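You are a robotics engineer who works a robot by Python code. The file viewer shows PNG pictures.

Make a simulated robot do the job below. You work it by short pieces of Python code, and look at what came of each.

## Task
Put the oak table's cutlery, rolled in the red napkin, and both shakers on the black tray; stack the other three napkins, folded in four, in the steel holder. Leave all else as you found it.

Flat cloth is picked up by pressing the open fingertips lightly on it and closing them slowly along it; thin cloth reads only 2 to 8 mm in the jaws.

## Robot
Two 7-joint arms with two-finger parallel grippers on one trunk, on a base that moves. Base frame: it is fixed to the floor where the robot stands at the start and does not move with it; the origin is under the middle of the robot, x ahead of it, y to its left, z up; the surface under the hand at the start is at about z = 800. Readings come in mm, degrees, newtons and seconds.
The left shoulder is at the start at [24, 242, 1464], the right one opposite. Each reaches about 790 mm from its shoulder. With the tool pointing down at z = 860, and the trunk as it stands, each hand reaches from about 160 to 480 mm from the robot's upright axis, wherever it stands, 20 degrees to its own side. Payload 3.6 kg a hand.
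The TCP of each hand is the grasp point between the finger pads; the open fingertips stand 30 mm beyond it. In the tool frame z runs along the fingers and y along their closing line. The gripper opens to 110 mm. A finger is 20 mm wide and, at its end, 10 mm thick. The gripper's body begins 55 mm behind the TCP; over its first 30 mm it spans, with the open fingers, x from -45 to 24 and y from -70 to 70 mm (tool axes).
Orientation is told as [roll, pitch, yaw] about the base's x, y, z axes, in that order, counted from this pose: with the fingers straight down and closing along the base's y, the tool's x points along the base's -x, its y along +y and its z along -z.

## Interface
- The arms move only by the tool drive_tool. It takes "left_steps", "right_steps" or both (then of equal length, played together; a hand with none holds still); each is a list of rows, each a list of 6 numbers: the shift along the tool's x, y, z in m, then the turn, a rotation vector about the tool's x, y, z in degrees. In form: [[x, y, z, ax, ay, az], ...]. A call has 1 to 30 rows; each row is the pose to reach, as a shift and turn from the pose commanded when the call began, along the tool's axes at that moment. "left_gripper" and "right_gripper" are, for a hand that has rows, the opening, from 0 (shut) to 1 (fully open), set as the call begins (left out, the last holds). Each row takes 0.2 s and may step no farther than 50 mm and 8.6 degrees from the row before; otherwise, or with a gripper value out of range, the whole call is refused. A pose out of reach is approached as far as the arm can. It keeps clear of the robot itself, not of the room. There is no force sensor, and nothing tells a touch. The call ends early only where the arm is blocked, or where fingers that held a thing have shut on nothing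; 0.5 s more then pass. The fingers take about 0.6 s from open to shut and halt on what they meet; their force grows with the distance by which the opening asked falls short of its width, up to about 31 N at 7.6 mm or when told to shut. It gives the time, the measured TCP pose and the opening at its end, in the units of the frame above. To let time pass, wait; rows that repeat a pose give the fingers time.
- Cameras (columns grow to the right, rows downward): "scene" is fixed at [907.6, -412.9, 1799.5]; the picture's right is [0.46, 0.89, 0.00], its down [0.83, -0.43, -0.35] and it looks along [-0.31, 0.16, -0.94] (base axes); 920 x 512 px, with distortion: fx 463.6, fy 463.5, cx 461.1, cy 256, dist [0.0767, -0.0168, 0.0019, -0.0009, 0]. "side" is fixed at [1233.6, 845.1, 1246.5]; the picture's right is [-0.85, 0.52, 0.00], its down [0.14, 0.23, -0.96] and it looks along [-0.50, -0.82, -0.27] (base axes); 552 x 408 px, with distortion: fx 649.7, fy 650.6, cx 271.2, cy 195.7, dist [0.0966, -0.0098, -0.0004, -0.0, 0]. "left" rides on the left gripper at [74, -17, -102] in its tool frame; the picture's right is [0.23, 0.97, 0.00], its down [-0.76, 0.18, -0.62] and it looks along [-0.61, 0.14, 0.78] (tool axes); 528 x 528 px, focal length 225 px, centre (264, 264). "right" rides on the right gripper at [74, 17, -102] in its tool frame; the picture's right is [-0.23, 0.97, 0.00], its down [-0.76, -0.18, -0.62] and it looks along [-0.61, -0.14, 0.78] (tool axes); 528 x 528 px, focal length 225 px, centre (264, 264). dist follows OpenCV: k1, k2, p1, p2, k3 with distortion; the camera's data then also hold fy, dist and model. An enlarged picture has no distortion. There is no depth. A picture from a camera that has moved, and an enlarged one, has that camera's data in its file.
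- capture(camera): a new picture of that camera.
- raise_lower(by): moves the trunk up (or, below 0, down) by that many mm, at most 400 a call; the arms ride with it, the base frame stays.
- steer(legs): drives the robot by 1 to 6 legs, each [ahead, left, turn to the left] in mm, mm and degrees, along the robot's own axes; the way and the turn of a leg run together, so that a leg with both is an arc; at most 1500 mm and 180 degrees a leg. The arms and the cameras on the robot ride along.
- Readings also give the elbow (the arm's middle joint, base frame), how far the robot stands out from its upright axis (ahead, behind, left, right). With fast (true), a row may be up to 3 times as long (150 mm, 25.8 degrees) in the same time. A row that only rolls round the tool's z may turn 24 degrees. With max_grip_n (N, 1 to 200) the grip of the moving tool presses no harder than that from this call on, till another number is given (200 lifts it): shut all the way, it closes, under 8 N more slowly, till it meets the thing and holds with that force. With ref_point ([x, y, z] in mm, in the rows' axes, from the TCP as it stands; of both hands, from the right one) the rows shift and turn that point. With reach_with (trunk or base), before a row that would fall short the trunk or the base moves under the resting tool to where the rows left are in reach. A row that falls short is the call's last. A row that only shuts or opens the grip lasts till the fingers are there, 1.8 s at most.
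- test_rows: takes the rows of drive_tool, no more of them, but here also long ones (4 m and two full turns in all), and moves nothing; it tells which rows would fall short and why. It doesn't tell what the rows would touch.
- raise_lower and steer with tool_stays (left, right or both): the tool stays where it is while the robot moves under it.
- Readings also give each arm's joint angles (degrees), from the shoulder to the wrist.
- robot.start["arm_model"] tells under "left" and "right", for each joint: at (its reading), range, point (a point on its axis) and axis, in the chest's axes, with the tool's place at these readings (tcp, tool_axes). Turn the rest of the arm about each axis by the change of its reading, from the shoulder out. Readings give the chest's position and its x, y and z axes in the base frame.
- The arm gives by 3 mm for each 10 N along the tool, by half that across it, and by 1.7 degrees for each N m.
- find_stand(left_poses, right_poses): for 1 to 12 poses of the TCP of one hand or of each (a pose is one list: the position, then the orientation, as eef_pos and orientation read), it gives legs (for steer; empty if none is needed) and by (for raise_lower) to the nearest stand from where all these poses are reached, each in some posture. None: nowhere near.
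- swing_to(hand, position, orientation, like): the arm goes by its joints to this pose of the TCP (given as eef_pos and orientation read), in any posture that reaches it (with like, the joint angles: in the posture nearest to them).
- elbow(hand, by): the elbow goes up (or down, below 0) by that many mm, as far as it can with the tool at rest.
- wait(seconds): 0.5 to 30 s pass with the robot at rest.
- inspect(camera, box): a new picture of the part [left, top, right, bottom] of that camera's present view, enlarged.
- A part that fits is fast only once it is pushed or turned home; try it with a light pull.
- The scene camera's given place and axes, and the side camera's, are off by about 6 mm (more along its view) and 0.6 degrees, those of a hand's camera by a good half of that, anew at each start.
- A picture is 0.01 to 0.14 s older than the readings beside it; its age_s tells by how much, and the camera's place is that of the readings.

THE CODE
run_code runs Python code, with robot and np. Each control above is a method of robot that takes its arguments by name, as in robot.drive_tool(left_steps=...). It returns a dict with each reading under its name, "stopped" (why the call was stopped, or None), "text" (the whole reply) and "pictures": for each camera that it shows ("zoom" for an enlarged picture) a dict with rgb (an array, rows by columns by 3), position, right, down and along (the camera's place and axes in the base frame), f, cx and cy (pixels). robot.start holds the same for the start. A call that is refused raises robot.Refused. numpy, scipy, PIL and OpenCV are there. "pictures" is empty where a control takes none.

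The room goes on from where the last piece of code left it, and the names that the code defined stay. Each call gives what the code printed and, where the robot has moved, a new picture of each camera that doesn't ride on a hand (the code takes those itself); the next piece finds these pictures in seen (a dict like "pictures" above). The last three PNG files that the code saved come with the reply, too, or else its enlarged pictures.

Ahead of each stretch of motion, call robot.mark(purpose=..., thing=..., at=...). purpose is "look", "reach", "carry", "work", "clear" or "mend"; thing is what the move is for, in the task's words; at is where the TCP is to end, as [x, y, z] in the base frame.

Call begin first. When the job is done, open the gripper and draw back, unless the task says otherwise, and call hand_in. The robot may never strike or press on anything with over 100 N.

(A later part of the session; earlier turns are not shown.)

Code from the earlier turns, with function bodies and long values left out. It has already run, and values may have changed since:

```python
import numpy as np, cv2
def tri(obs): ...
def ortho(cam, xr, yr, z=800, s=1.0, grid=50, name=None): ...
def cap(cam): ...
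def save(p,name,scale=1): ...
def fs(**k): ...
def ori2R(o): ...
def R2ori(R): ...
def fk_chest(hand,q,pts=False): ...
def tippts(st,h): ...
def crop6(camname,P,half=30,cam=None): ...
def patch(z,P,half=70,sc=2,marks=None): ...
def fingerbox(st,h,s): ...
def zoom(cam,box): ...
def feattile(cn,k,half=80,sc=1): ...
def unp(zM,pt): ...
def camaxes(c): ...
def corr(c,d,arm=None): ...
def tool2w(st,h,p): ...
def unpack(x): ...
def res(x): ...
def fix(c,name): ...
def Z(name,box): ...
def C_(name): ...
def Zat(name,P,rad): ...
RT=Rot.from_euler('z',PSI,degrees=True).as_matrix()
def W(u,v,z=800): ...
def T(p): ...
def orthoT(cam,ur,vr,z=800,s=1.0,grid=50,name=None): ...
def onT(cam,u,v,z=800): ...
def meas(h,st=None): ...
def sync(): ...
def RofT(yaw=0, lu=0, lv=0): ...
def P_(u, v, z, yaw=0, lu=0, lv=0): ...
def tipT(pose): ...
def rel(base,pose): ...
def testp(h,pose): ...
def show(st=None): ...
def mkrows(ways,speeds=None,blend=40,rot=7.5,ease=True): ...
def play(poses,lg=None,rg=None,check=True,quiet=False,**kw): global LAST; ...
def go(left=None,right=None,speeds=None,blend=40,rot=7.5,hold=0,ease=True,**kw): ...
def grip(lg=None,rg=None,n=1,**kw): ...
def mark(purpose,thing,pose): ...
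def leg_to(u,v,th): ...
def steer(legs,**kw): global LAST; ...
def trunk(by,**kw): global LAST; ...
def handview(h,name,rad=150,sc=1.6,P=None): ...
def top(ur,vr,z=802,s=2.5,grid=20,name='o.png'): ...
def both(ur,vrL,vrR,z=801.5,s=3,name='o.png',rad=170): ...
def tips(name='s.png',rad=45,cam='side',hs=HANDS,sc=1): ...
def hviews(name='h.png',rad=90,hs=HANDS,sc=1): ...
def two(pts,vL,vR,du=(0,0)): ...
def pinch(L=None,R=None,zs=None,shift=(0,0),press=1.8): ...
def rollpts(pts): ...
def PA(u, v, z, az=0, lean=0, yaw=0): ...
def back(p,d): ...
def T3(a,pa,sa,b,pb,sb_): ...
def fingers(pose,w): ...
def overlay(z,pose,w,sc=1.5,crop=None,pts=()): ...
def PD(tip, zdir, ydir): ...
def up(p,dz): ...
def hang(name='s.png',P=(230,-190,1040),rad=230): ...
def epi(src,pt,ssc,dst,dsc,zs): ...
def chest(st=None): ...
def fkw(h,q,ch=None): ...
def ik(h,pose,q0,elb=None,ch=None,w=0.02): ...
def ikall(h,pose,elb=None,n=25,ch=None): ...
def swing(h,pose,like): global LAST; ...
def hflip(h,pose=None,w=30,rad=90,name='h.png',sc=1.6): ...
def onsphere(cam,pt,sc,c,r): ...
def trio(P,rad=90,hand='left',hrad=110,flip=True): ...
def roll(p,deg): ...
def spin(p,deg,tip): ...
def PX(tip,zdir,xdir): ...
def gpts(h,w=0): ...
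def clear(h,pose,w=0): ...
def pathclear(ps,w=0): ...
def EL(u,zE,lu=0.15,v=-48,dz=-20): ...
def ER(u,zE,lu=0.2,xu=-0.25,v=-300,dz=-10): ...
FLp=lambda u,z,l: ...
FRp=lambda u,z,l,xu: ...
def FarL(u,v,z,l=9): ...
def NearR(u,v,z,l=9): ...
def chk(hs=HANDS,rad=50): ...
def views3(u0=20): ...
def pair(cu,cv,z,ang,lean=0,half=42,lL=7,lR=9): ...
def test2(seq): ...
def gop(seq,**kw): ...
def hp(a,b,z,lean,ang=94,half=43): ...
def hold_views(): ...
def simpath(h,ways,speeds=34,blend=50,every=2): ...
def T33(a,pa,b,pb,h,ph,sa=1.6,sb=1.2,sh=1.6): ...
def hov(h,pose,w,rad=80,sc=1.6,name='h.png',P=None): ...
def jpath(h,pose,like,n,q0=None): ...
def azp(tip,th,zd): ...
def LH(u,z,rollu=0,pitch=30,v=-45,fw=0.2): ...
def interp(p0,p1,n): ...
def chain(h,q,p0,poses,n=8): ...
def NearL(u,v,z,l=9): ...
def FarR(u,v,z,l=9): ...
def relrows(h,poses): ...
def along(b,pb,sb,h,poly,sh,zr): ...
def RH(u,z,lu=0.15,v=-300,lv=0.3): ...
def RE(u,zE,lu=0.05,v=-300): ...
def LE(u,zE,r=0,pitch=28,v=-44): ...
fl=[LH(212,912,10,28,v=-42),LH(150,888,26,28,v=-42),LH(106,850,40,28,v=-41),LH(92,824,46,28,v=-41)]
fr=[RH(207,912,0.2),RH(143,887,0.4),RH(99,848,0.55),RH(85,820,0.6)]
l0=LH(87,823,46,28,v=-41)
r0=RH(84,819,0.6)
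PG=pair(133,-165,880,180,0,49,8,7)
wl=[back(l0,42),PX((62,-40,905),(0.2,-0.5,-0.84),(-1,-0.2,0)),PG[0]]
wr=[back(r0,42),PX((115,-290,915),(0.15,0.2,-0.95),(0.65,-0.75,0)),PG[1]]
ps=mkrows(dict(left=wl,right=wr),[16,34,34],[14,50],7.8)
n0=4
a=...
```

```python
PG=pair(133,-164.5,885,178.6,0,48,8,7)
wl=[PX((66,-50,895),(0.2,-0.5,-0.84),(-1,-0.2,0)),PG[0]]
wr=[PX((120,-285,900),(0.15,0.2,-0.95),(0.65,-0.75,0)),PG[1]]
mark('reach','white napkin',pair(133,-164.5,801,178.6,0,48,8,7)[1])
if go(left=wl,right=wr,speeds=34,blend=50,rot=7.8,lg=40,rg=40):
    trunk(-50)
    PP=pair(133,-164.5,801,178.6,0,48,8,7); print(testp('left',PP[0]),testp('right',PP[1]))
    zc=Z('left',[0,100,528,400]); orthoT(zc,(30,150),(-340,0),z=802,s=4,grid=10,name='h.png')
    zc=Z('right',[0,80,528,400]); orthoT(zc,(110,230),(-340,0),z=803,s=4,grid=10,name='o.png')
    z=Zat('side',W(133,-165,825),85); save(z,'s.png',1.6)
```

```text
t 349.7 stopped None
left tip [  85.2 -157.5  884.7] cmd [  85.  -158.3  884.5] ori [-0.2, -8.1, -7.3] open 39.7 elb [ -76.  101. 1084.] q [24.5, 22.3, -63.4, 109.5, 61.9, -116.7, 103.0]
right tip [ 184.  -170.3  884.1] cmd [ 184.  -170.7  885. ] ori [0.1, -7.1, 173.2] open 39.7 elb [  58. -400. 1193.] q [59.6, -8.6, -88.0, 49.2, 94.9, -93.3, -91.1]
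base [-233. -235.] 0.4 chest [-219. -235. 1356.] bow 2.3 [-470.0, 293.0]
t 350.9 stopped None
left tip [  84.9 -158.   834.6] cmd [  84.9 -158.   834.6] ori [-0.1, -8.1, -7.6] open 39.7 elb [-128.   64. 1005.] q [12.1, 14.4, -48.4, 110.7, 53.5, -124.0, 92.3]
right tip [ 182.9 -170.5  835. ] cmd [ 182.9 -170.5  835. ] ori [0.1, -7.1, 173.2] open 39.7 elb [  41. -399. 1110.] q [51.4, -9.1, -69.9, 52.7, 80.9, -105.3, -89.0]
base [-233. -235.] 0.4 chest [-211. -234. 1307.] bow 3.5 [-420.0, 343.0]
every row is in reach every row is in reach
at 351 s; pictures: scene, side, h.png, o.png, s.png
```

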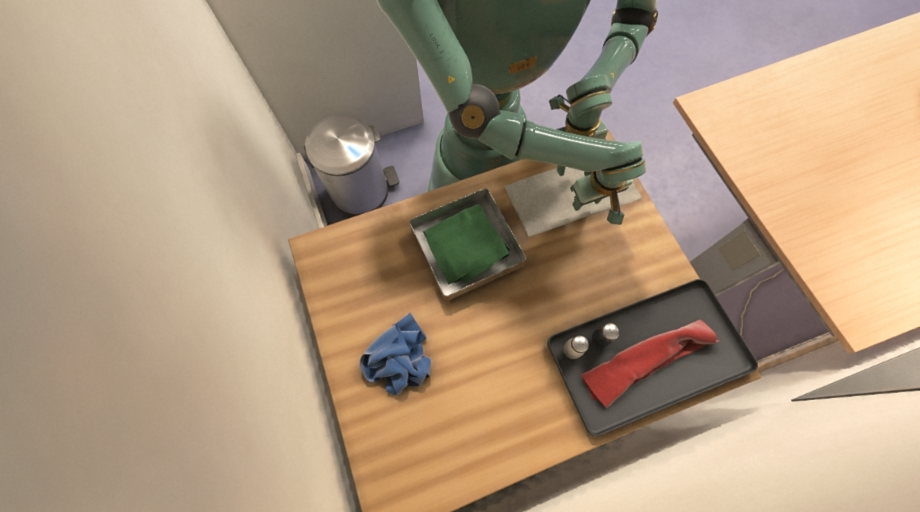

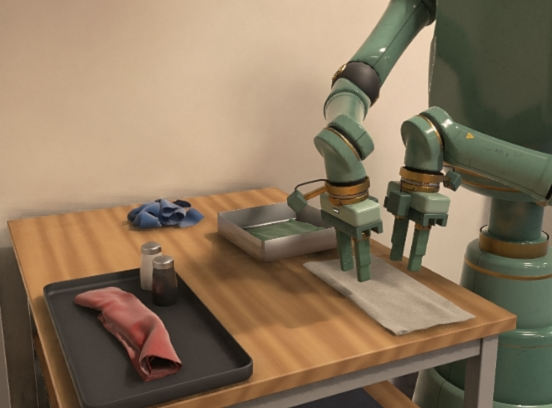

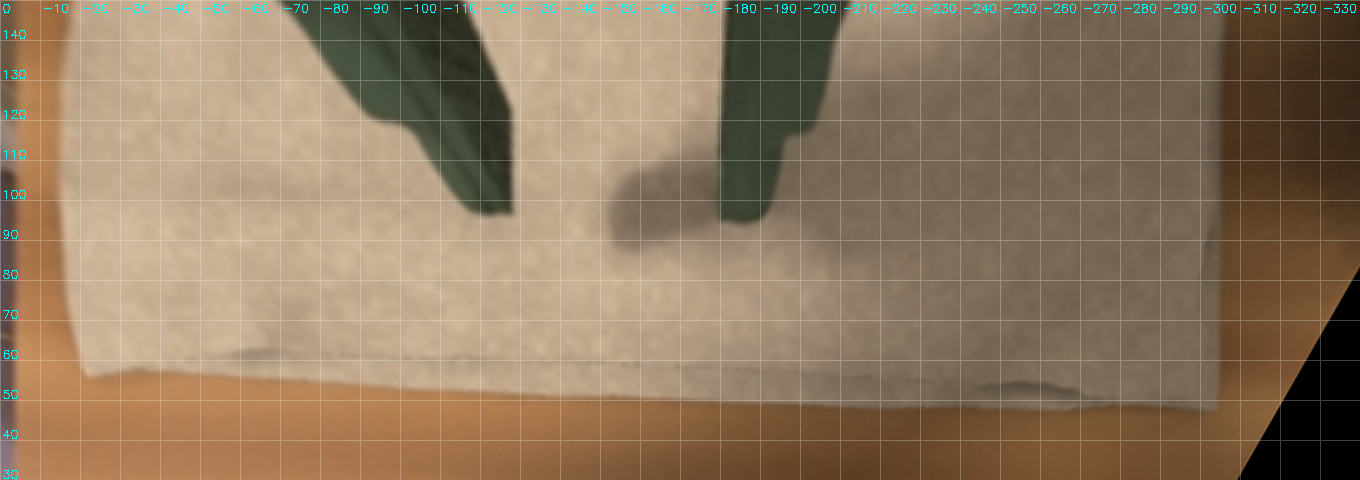

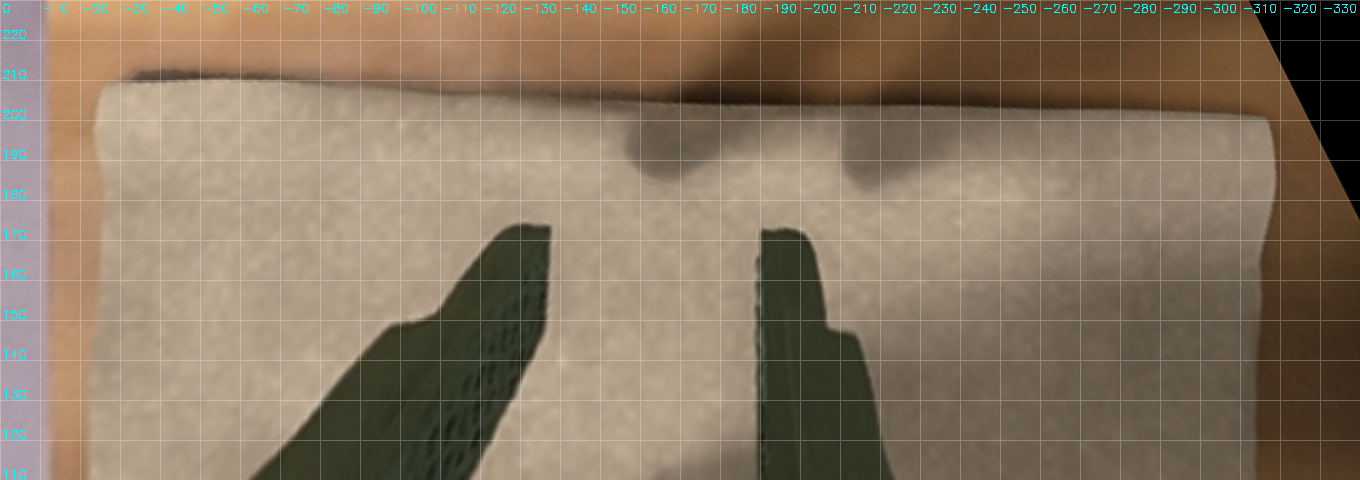

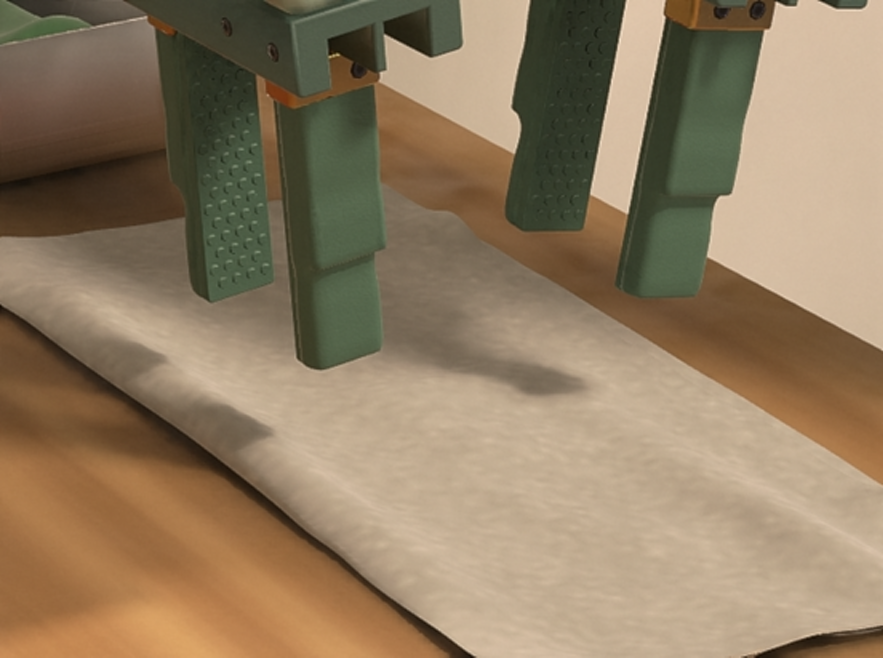

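```python
PP=pair(133,-164,800.8,178.6,0,49,8,7)
pl=(PP[0][0]+RT@np.array([-1,0,0]),PP[0][1]); pr=(PP[1][0]+RT@np.array([-1,1.5,0]),PP[1][1])
go(left=[up(pl,7),pl],right=[up(pr,7),pr],speeds=[14,6],blend=3)
grip(lg=0,rg=0,n=1,max_grip_n=7.5,quiet=True)
grip(lg=0,rg=0,n=1,max_grip_n=200)
zc=Z('left',[0,100,528,400]); orthoT(zc,(30,150),(-340,0),z=802,s=4,grid=10,name='h.png')
zc=Z('right',[0,80,528,400]); orthoT(zc,(110,230),(-340,0),z=803,s=4,grid=10,name='o.png')
z=Zat('side',W(133,-165,815),85); save(z,'s.png',1.6)
```

```text
t 352.2 stopped None
left tip [  82.8 -158.   800.5] cmd [  83.  -157.8  800.3] ori [0.2, -7.8, -7.0] open 39.7 elb [-128.   67. 1006.] q [12.3, 15.2, -51.0, 104.7, 48.1, -114.4, 88.9]
right tip [ 184.5 -168.9  803.1] cmd [ 184.  -168.7  800.8] ori [0.1, -6.7, 172.6] open 40.0 elb [  34. -381. 1109.] q [50.4, -12.5, -70.8, 42.9, 76.2, -96.7, -96.1]
base [-233. -235.] 0.4 chest [-212. -235. 1308.] bow 3.4 [-420.0, 343.0]
t 355.9 stopped None
left tip [  83.3 -158.   801.1] cmd [  83.  -157.8  800.3] ori [0.1, -8.3, -6.8] open 2.4 elb [-129.   68. 1005.] q [12.1, 15.4, -51.1, 105.1, 47.5, -114.0, 89.0]
right tip [ 185.  -168.4  803. ] cmd [ 184.  -168.7  800.8] ori [0.3, -6.5, 172.6] open 1.9 elb [  34. -380. 1109.] q [50.5, -12.7, -70.9, 42.8, 75.8, -96.7, -95.9]
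base [-233. -235.] 0.4 chest [-212. -235. 1307.] bow 3.5 [-420.0, 343.0]
at 356 s; pictures: scene, side, h.png, o.png, s.png
```

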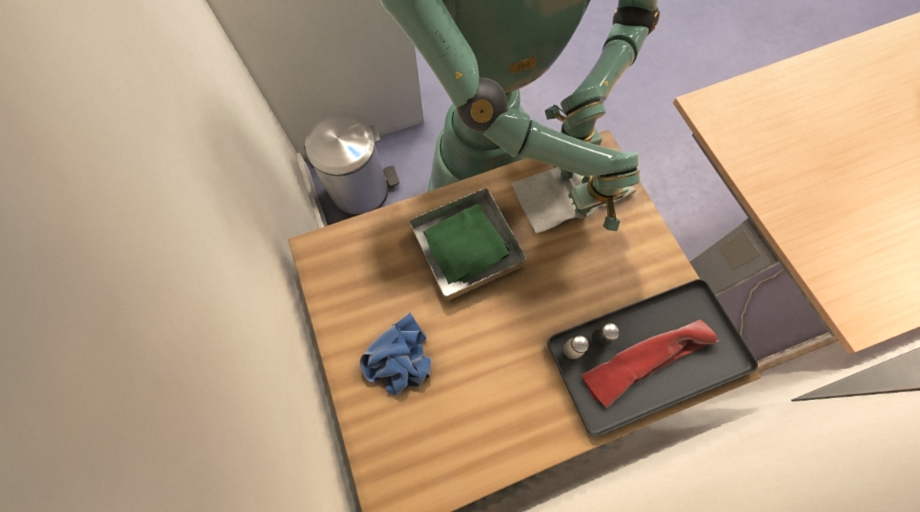

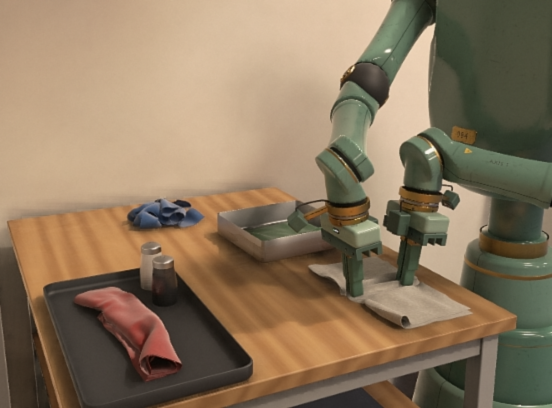

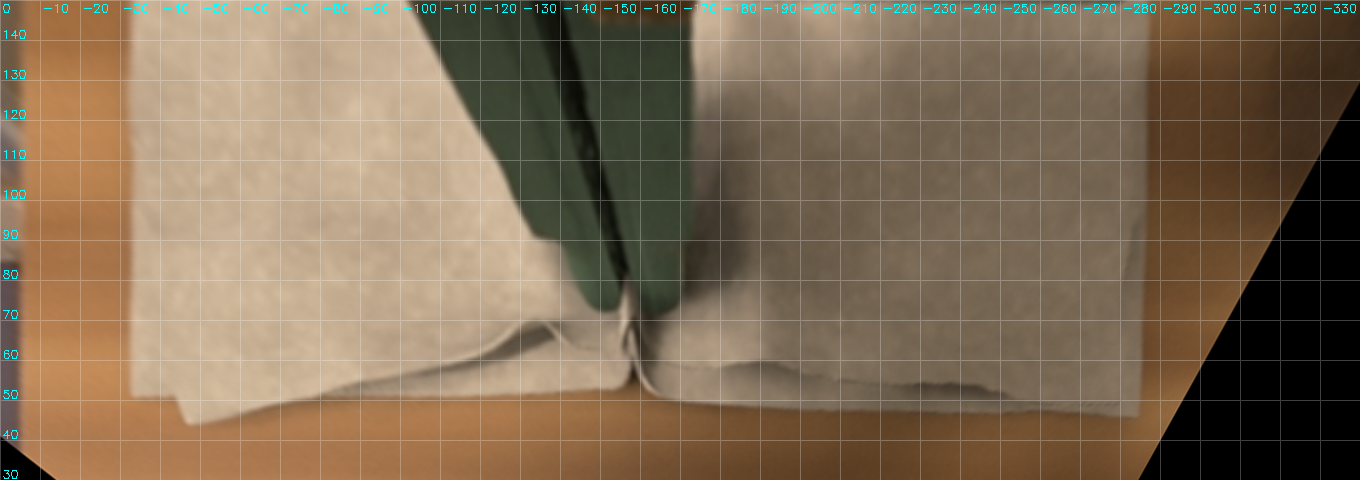

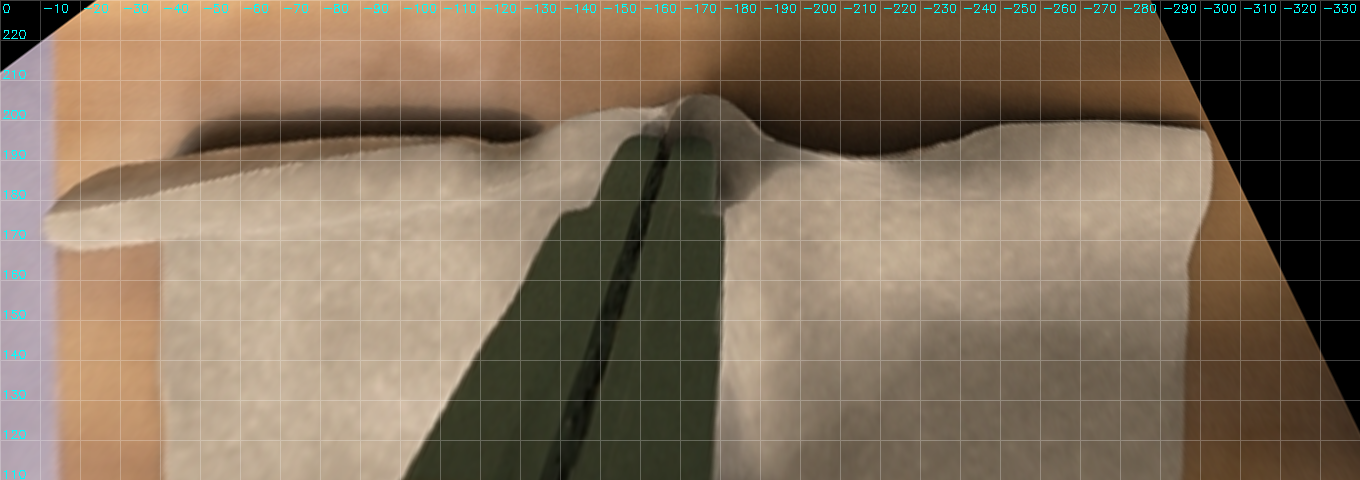

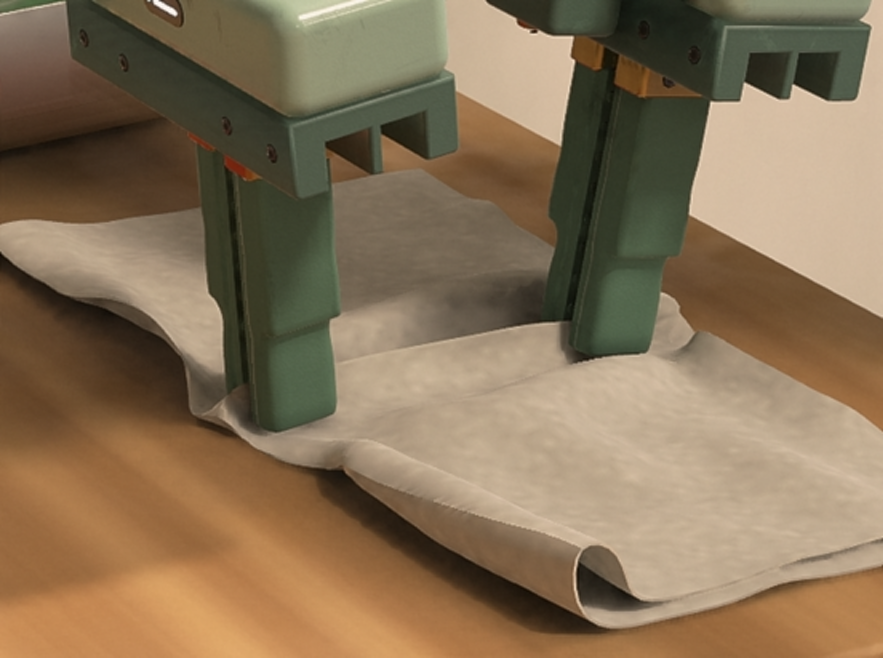

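```python
seq=[(133,-164,860,178.6,0,48.5,8,7),(140,-175,968,174,0,48,8,7)]
mark('work','white napkin',pair(*seq[-1])[1])
gop(seq,speeds=[18,26])
z=Zat('side',W(140,-175,900),125); save(z,'s.png',1.6)
hviews('h.png',rad=130,sc=1.4)
z=Zat('scene',W(140,-175,900),130); save(z,'o.png',1.2)
```

```text
t 358.3 stopped None
left tip [  92.7 -164.9  966.7] cmd [  92.3 -165.   967.5] ori [0.1, -7.9, -11.7] open 2.4 elb [ -16.   86. 1060.] q [36.4, 19.2, -58.4, 125.2, 106.8, -160.3, 138.1]
right tip [ 191.  -185.   967.1] cmd [ 190.7 -185.   968. ] ori [0.1, -6.7, 168.1] open 1.9 elb [  78. -440. 1148.] q [61.0, -1.6, -66.7, 74.8, 104.9, -129.7, -59.9]
base [-233. -235.] 0.4 chest [-211. -235. 1307.] bow 3.5 [-420.0, 343.0]
at 360 s; pictures: scene, side, s.png, h.png, o.png
```

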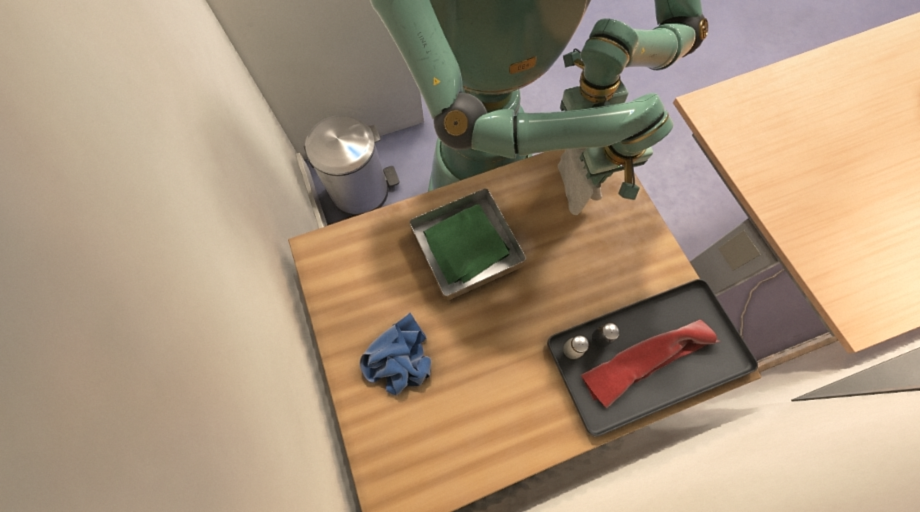

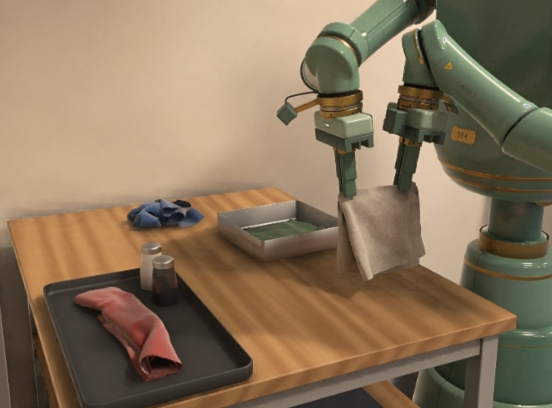

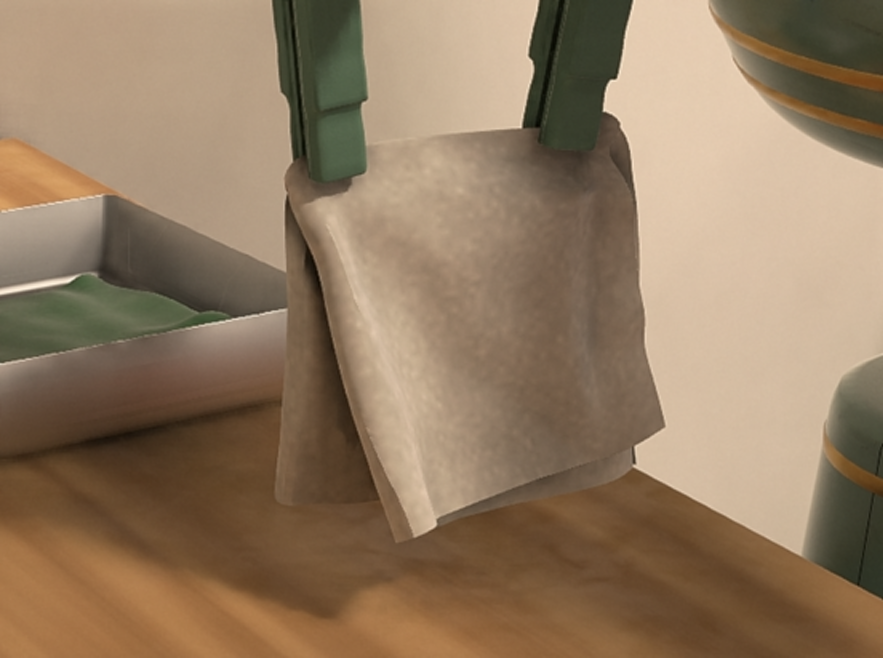

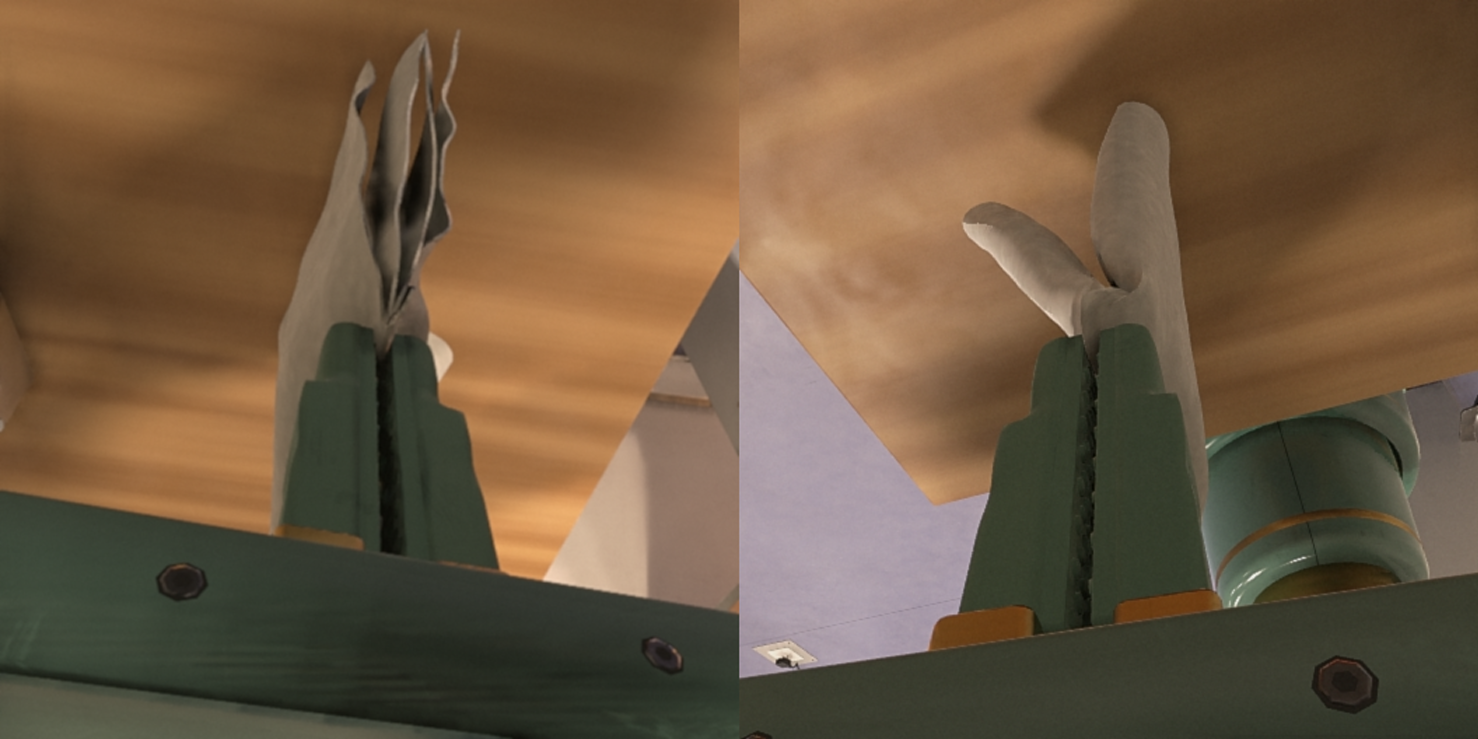

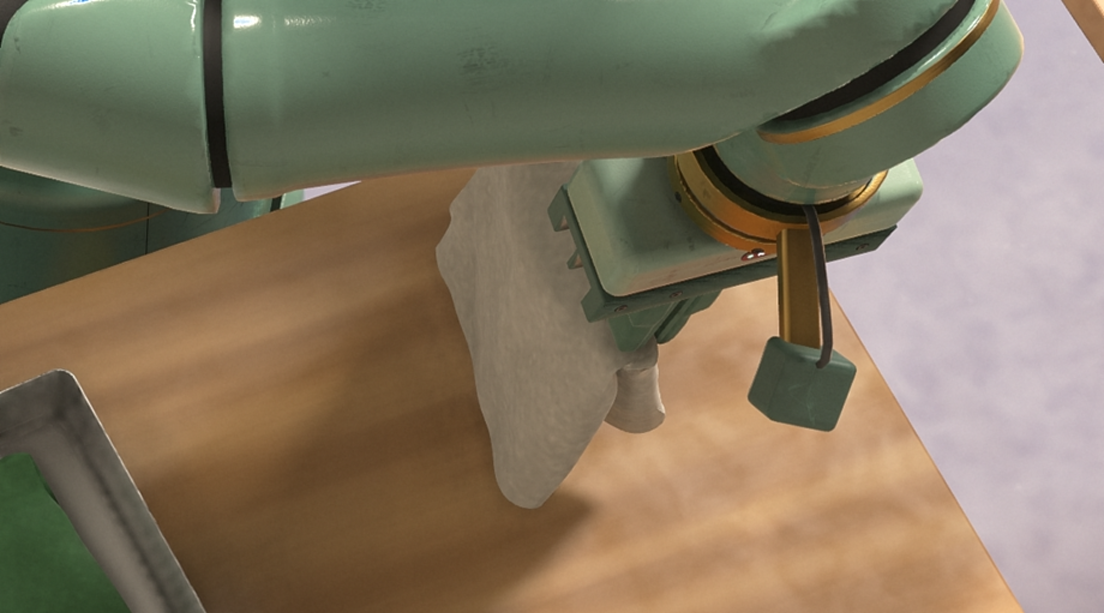

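```python
def hq(a,b,z,lean,ang=94,half=48): return hp(a,b,z,lean,ang,half)+(8,7)
seq=[(225,-285,1000,135,10,48,8,7),hq(122,2,1000,26,97),hq(130,-3,975,28)]
P=[pair(*a) for a in seq]
ps=mkrows({'left':[p[0] for p in P],'right':[p[1] for p in P]},[36,36,18],[50,18],6.8); pathclear(ps); print(len(ps['left']))
mark('carry','white napkin',P[-1][1])
if play(ps):
    LAST=robot.wait(seconds=0.5)
    z=Zat('side',W(280,-450,905),120); save(z,'s.png',1.6)
    hviews('h.png',rad=150,sc=1.4)
    z=Zat('scene',W(270,-450,900),130); save(z,'o.png',1.3)
```

```text
left {'table': 216, 'holder': 126, 'shakers': 183, 'wall': 420, 'tip': np.float64(169.2)}
right {'table': 217, 'holder': 127, 'shakers': 207, 'wall': 221, 'tip': np.float64(170.0)}
15
t 363.7 stopped None
left tip [ 296.6 -397.2  973.2] cmd [ 294.6 -397.3  974.5] ori [28.2, -7.4, -95.3] open 2.2 elb [  64. -113. 1172.] q [64.3, -17.7, -75.0, 55.4, 56.2, -90.7, 10.1]
right tip [ 303.8 -503.8  974.6] cmd [ 304.3 -503.   975. ] ori [-28.4, -6.0, 91.5] open 1.6 elb [ -44. -683. 1122.] q [36.1, 44.8, -36.2, 102.8, 72.3, -88.9, -34.0]
base [-233. -235.] 0.4 chest [-211. -235. 1307.] bow 3.5 [-420.0, 343.0]
at 364 s; pictures: scene, side, s.png, h.png, o.png
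```

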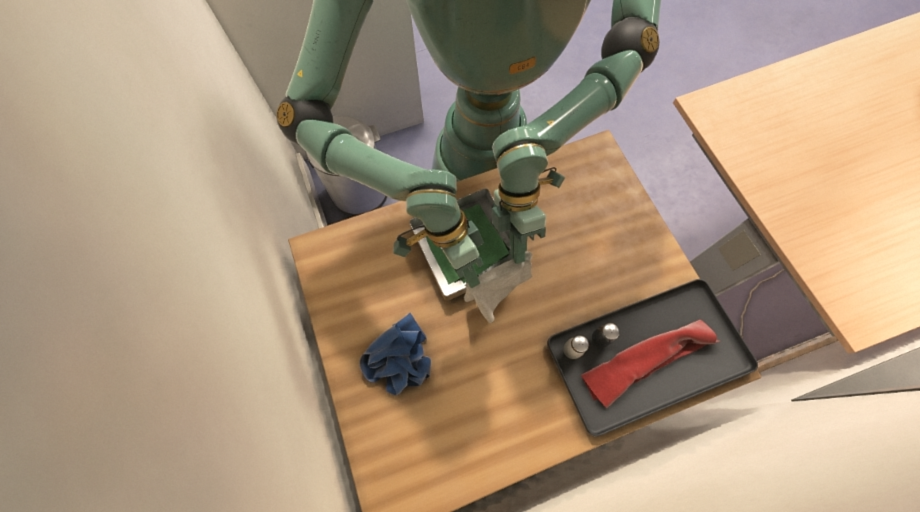

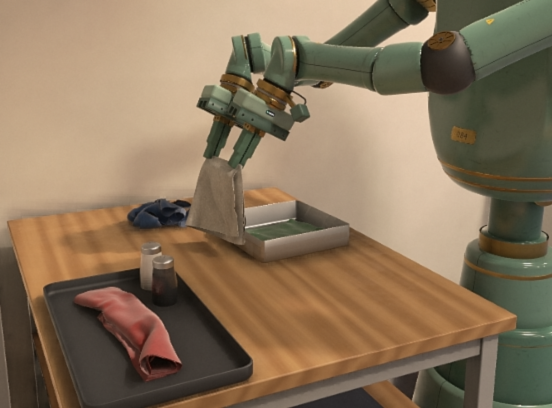

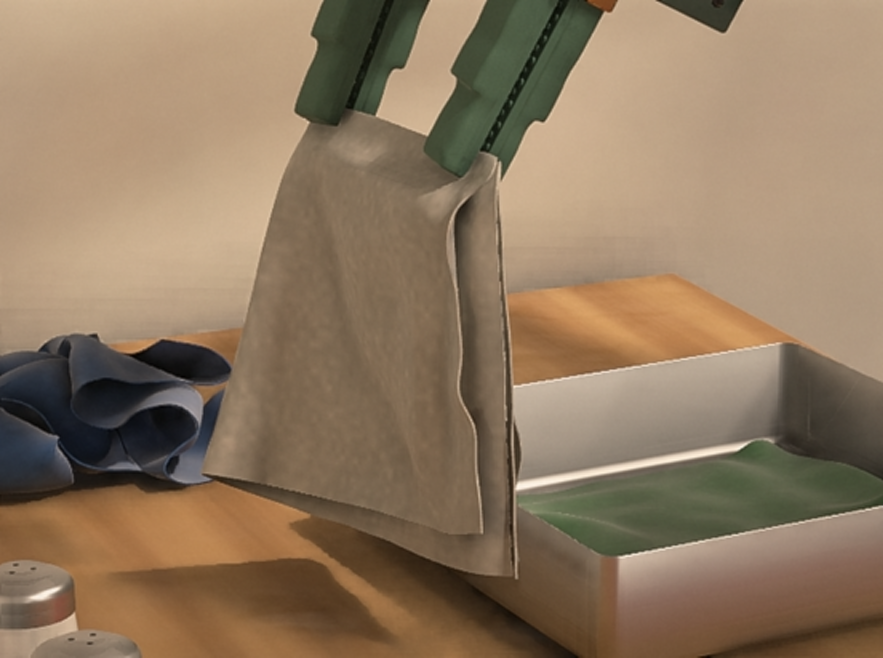

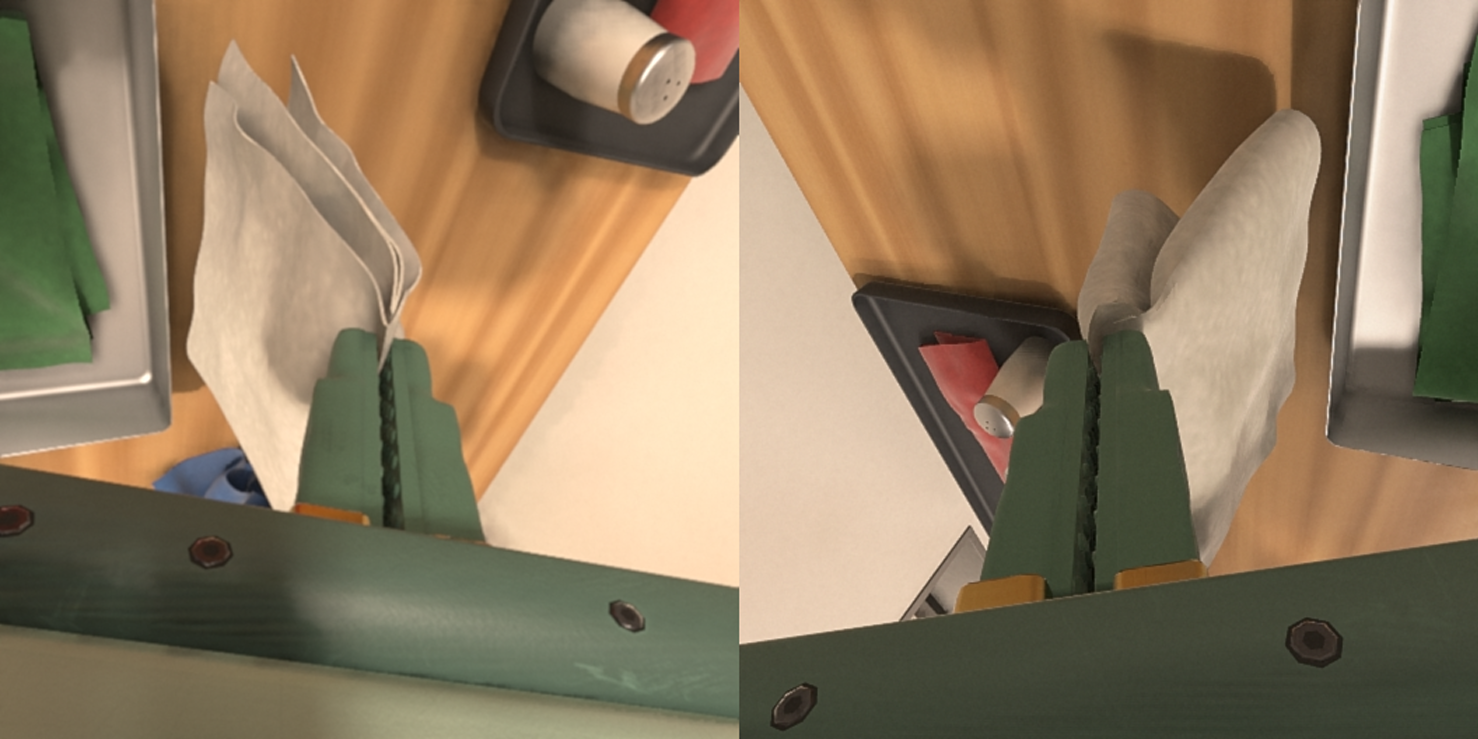

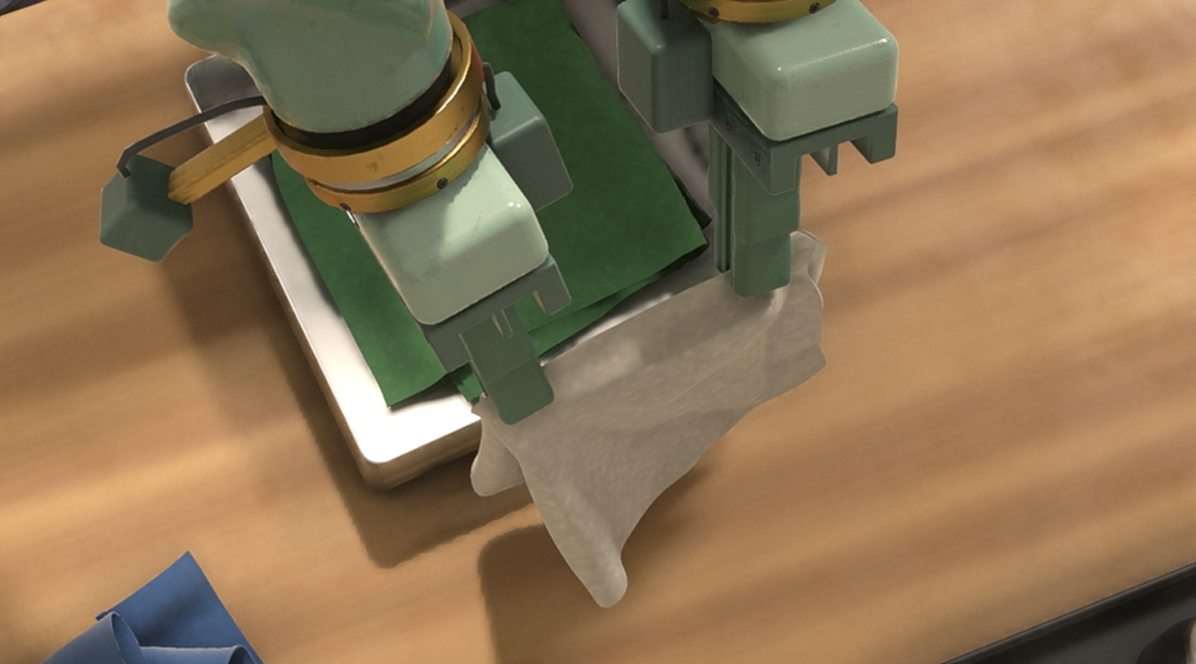

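```python
seq=[hq(126,-4,950,28,half=47.5),hq(55,-4,926,28,half=47.5),hq(-22,-4,880,28,half=47.5),hq(-55,-4,826,28,half=47.5)]
P=[pair(*a) for a in seq]
ps=mkrows({'left':[p[0] for p in P],'right':[p[1] for p in P]},[18,22,20,15],[14,30,30],6.5); pathclear(ps,0); print(len(ps['left']))
mark('carry','white napkin',P[-1][1])
play(ps); hold_views()
```

```text
left {'table': 67, 'holder': 15, 'shakers': 179, 'wall': 406, 'tip': np.float64(20.9)}
right {'table': 68, 'holder': 17, 'shakers': 222, 'wall': 208, 'tip': np.float64(21.6)}
15
t 368.1 stopped None
left tip [ 110.6 -411.1  824.5] cmd [ 110.1 -411.3  825.5] ori [28.0, -7.0, -95.4] open 2.2 elb [   4. -107. 1090.] q [46.9, -16.4, -100.9, 68.9, 44.2, -91.2, 39.3]
right tip [ 119.2 -516.9  824.8] cmd [ 119.7 -516.1  826. ] ori [-28.5, -6.0, 91.3] open 1.6 elb [-192. -724. 1114.] q [-4.6, 55.5, -34.5, 117.2, 37.3, -57.9, -29.0]
base [-233. -235.] 0.4 chest [-211. -235. 1307.] bow 3.5 [-420.0, 343.0]
at 368 s; pictures: scene, side, s.png, h.png, o.png
```

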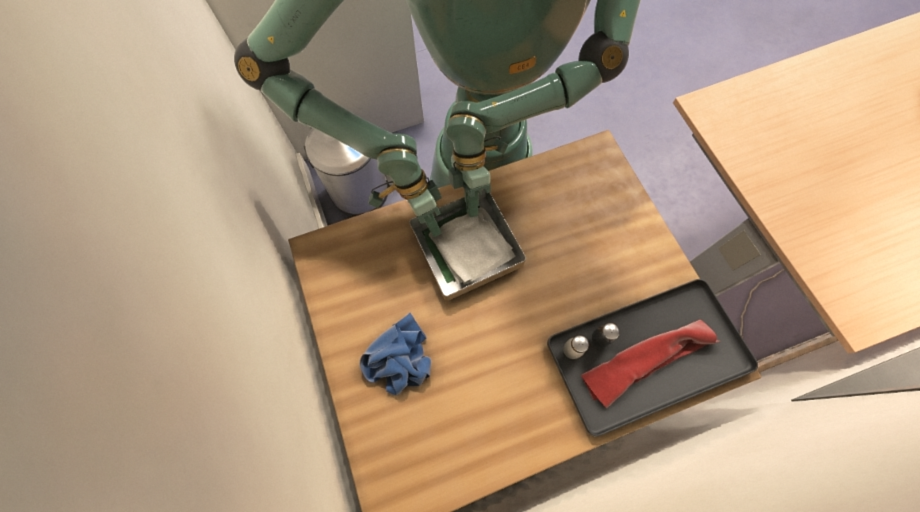

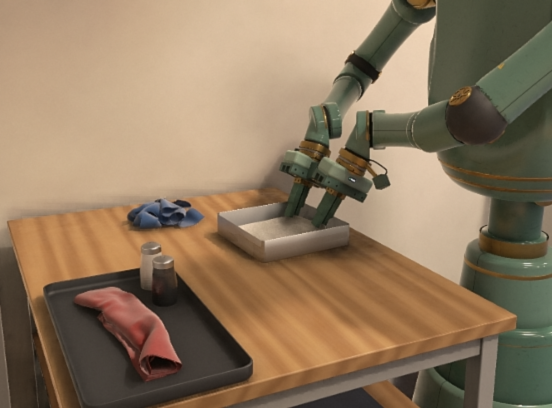

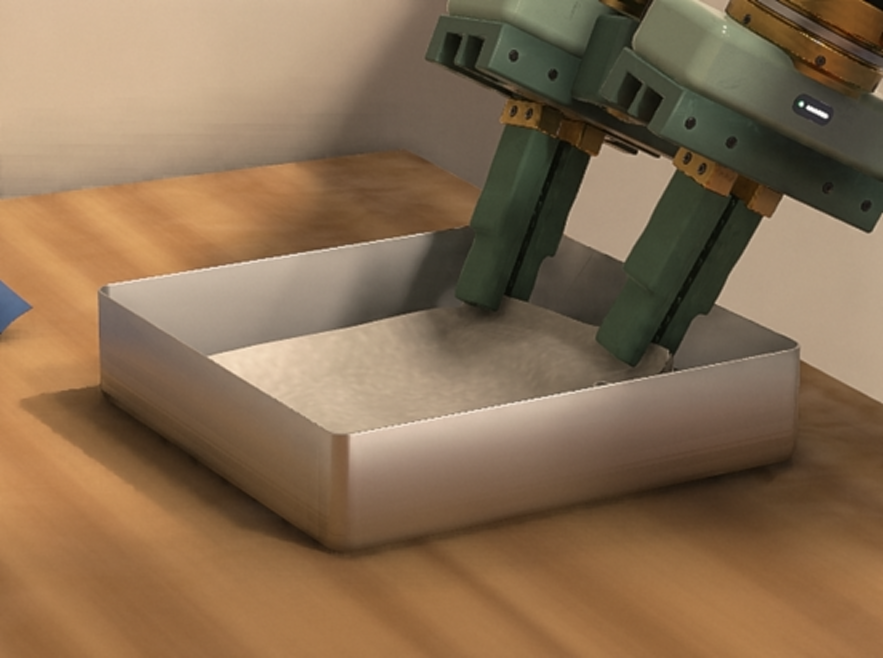

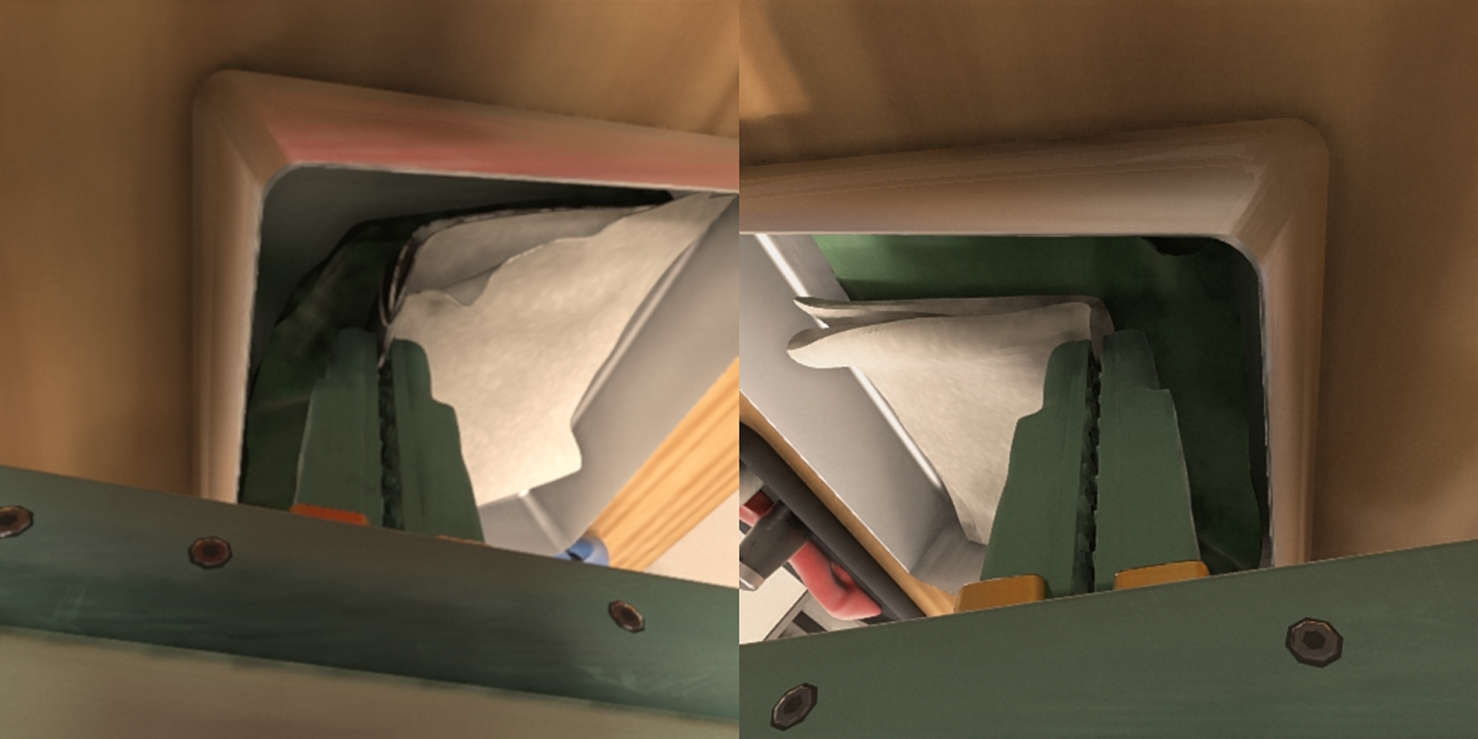

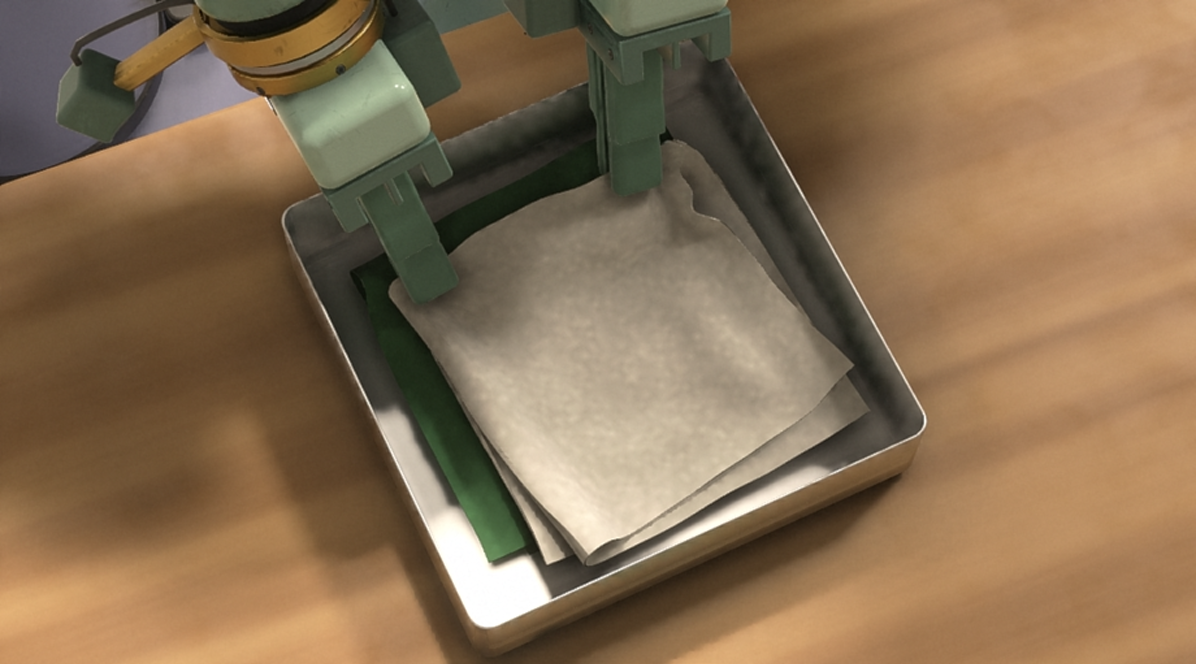

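```python
def BA(s,z,lat=0,lam=40,az=-27,A=(270.6,-628.5)):
    d=np.array([np.cos(np.radians(az)),np.sin(np.radians(az)),0]); n=np.array([-d[1],d[0],0]); l=np.radians(lam)
    return PX(np.array([A[0],A[1],z])+s*d+lat*n,np.sin(l)*d-[0,0,np.cos(l)],-n+[0,0,0.15])
GB=BA(20,822); print(clear('right',GB,40),testp('right',GB)[:80])
LPw=PD((130,-60,935),(0.45,-0.87,-0.2),(0.87,0.45,0))
a1,b1=pair(*hq(-64,-4,841,27,half=47.5)); a2,b2=pair(*hq(-70,-4,882,24,half=49))
wl=[a1,a2,PX((120,-270,935),(0.35,-0.45,-0.8),(0,1,-0.3)),LPw]
wr=[b1,b2,PX((190,-580,900),(0.52,-0.15,-0.82),(-0.25,-0.95,0.05)),back(GB,45)]
ps=mkrows(dict(left=wl,right=wr),[12,20,36,36],[8,25,50],7); pathclear(ps,15); print(len(ps['left']))
mark('clear','white napkin',b2)
grip(lg=15,rg=15,quiet=True)
n0=6
print(tipT(ps['right'][n0-1]))
if play({h:ps[h][:n0] for h in ps},quiet=True):
    mark('reach','blue napkin',GB)
    play({h:ps[h][n0:] for h in ps},lg=36,rg=40)
z=Zat('scene',W(168,-456,830),135); save(z,'o.png',1.3)
h1=hov('right',GB,40,rad=85)
a=Zat('side',W(285,-635,830),70); save(overlay(a,GB,40,1.6),'s.png')
```

```text
{'table': 45, 'holder': 19, 'shakers': 291, 'wall': 162, 'tip': np.float64(3.6)} every row is in reach
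left {'table': 57, 'holder': 7, 'shakers': 318, 'wall': 406, 'tip': np.float64(21.9)}
right {'table': 73, 'holder': 9, 'shakers': 303, 'wall': 175, 'tip': np.float64(22.5)}
17
[ 142.74 -545.46  889.67]
t 373.5 stopped None
left tip [129.8 -59.6 934.1] cmd [130. -60. 935.] ori [-0.2, -78.3, -67.9] open 36.2 elb [-120.  283. 1176.] q [32.1, 66.8, -82.8, 104.5, 17.1, 33.6, 8.8]
right tip [ 262.2 -625.4  855.9] cmd [ 262.6 -624.4  856.5] ori [-40.2, 3.5, 61.2] open 39.7 elb [-123. -679. 1076.] q [13.5, 43.3, -31.5, 97.8, 26.4, -74.9, -8.1]
base [-233. -235.] 0.4 chest [-211. -235. 1307.] bow 3.5 [-420.0, 343.0]
at 373 s; pictures: scene, side, o.png, h.png, s.png
```

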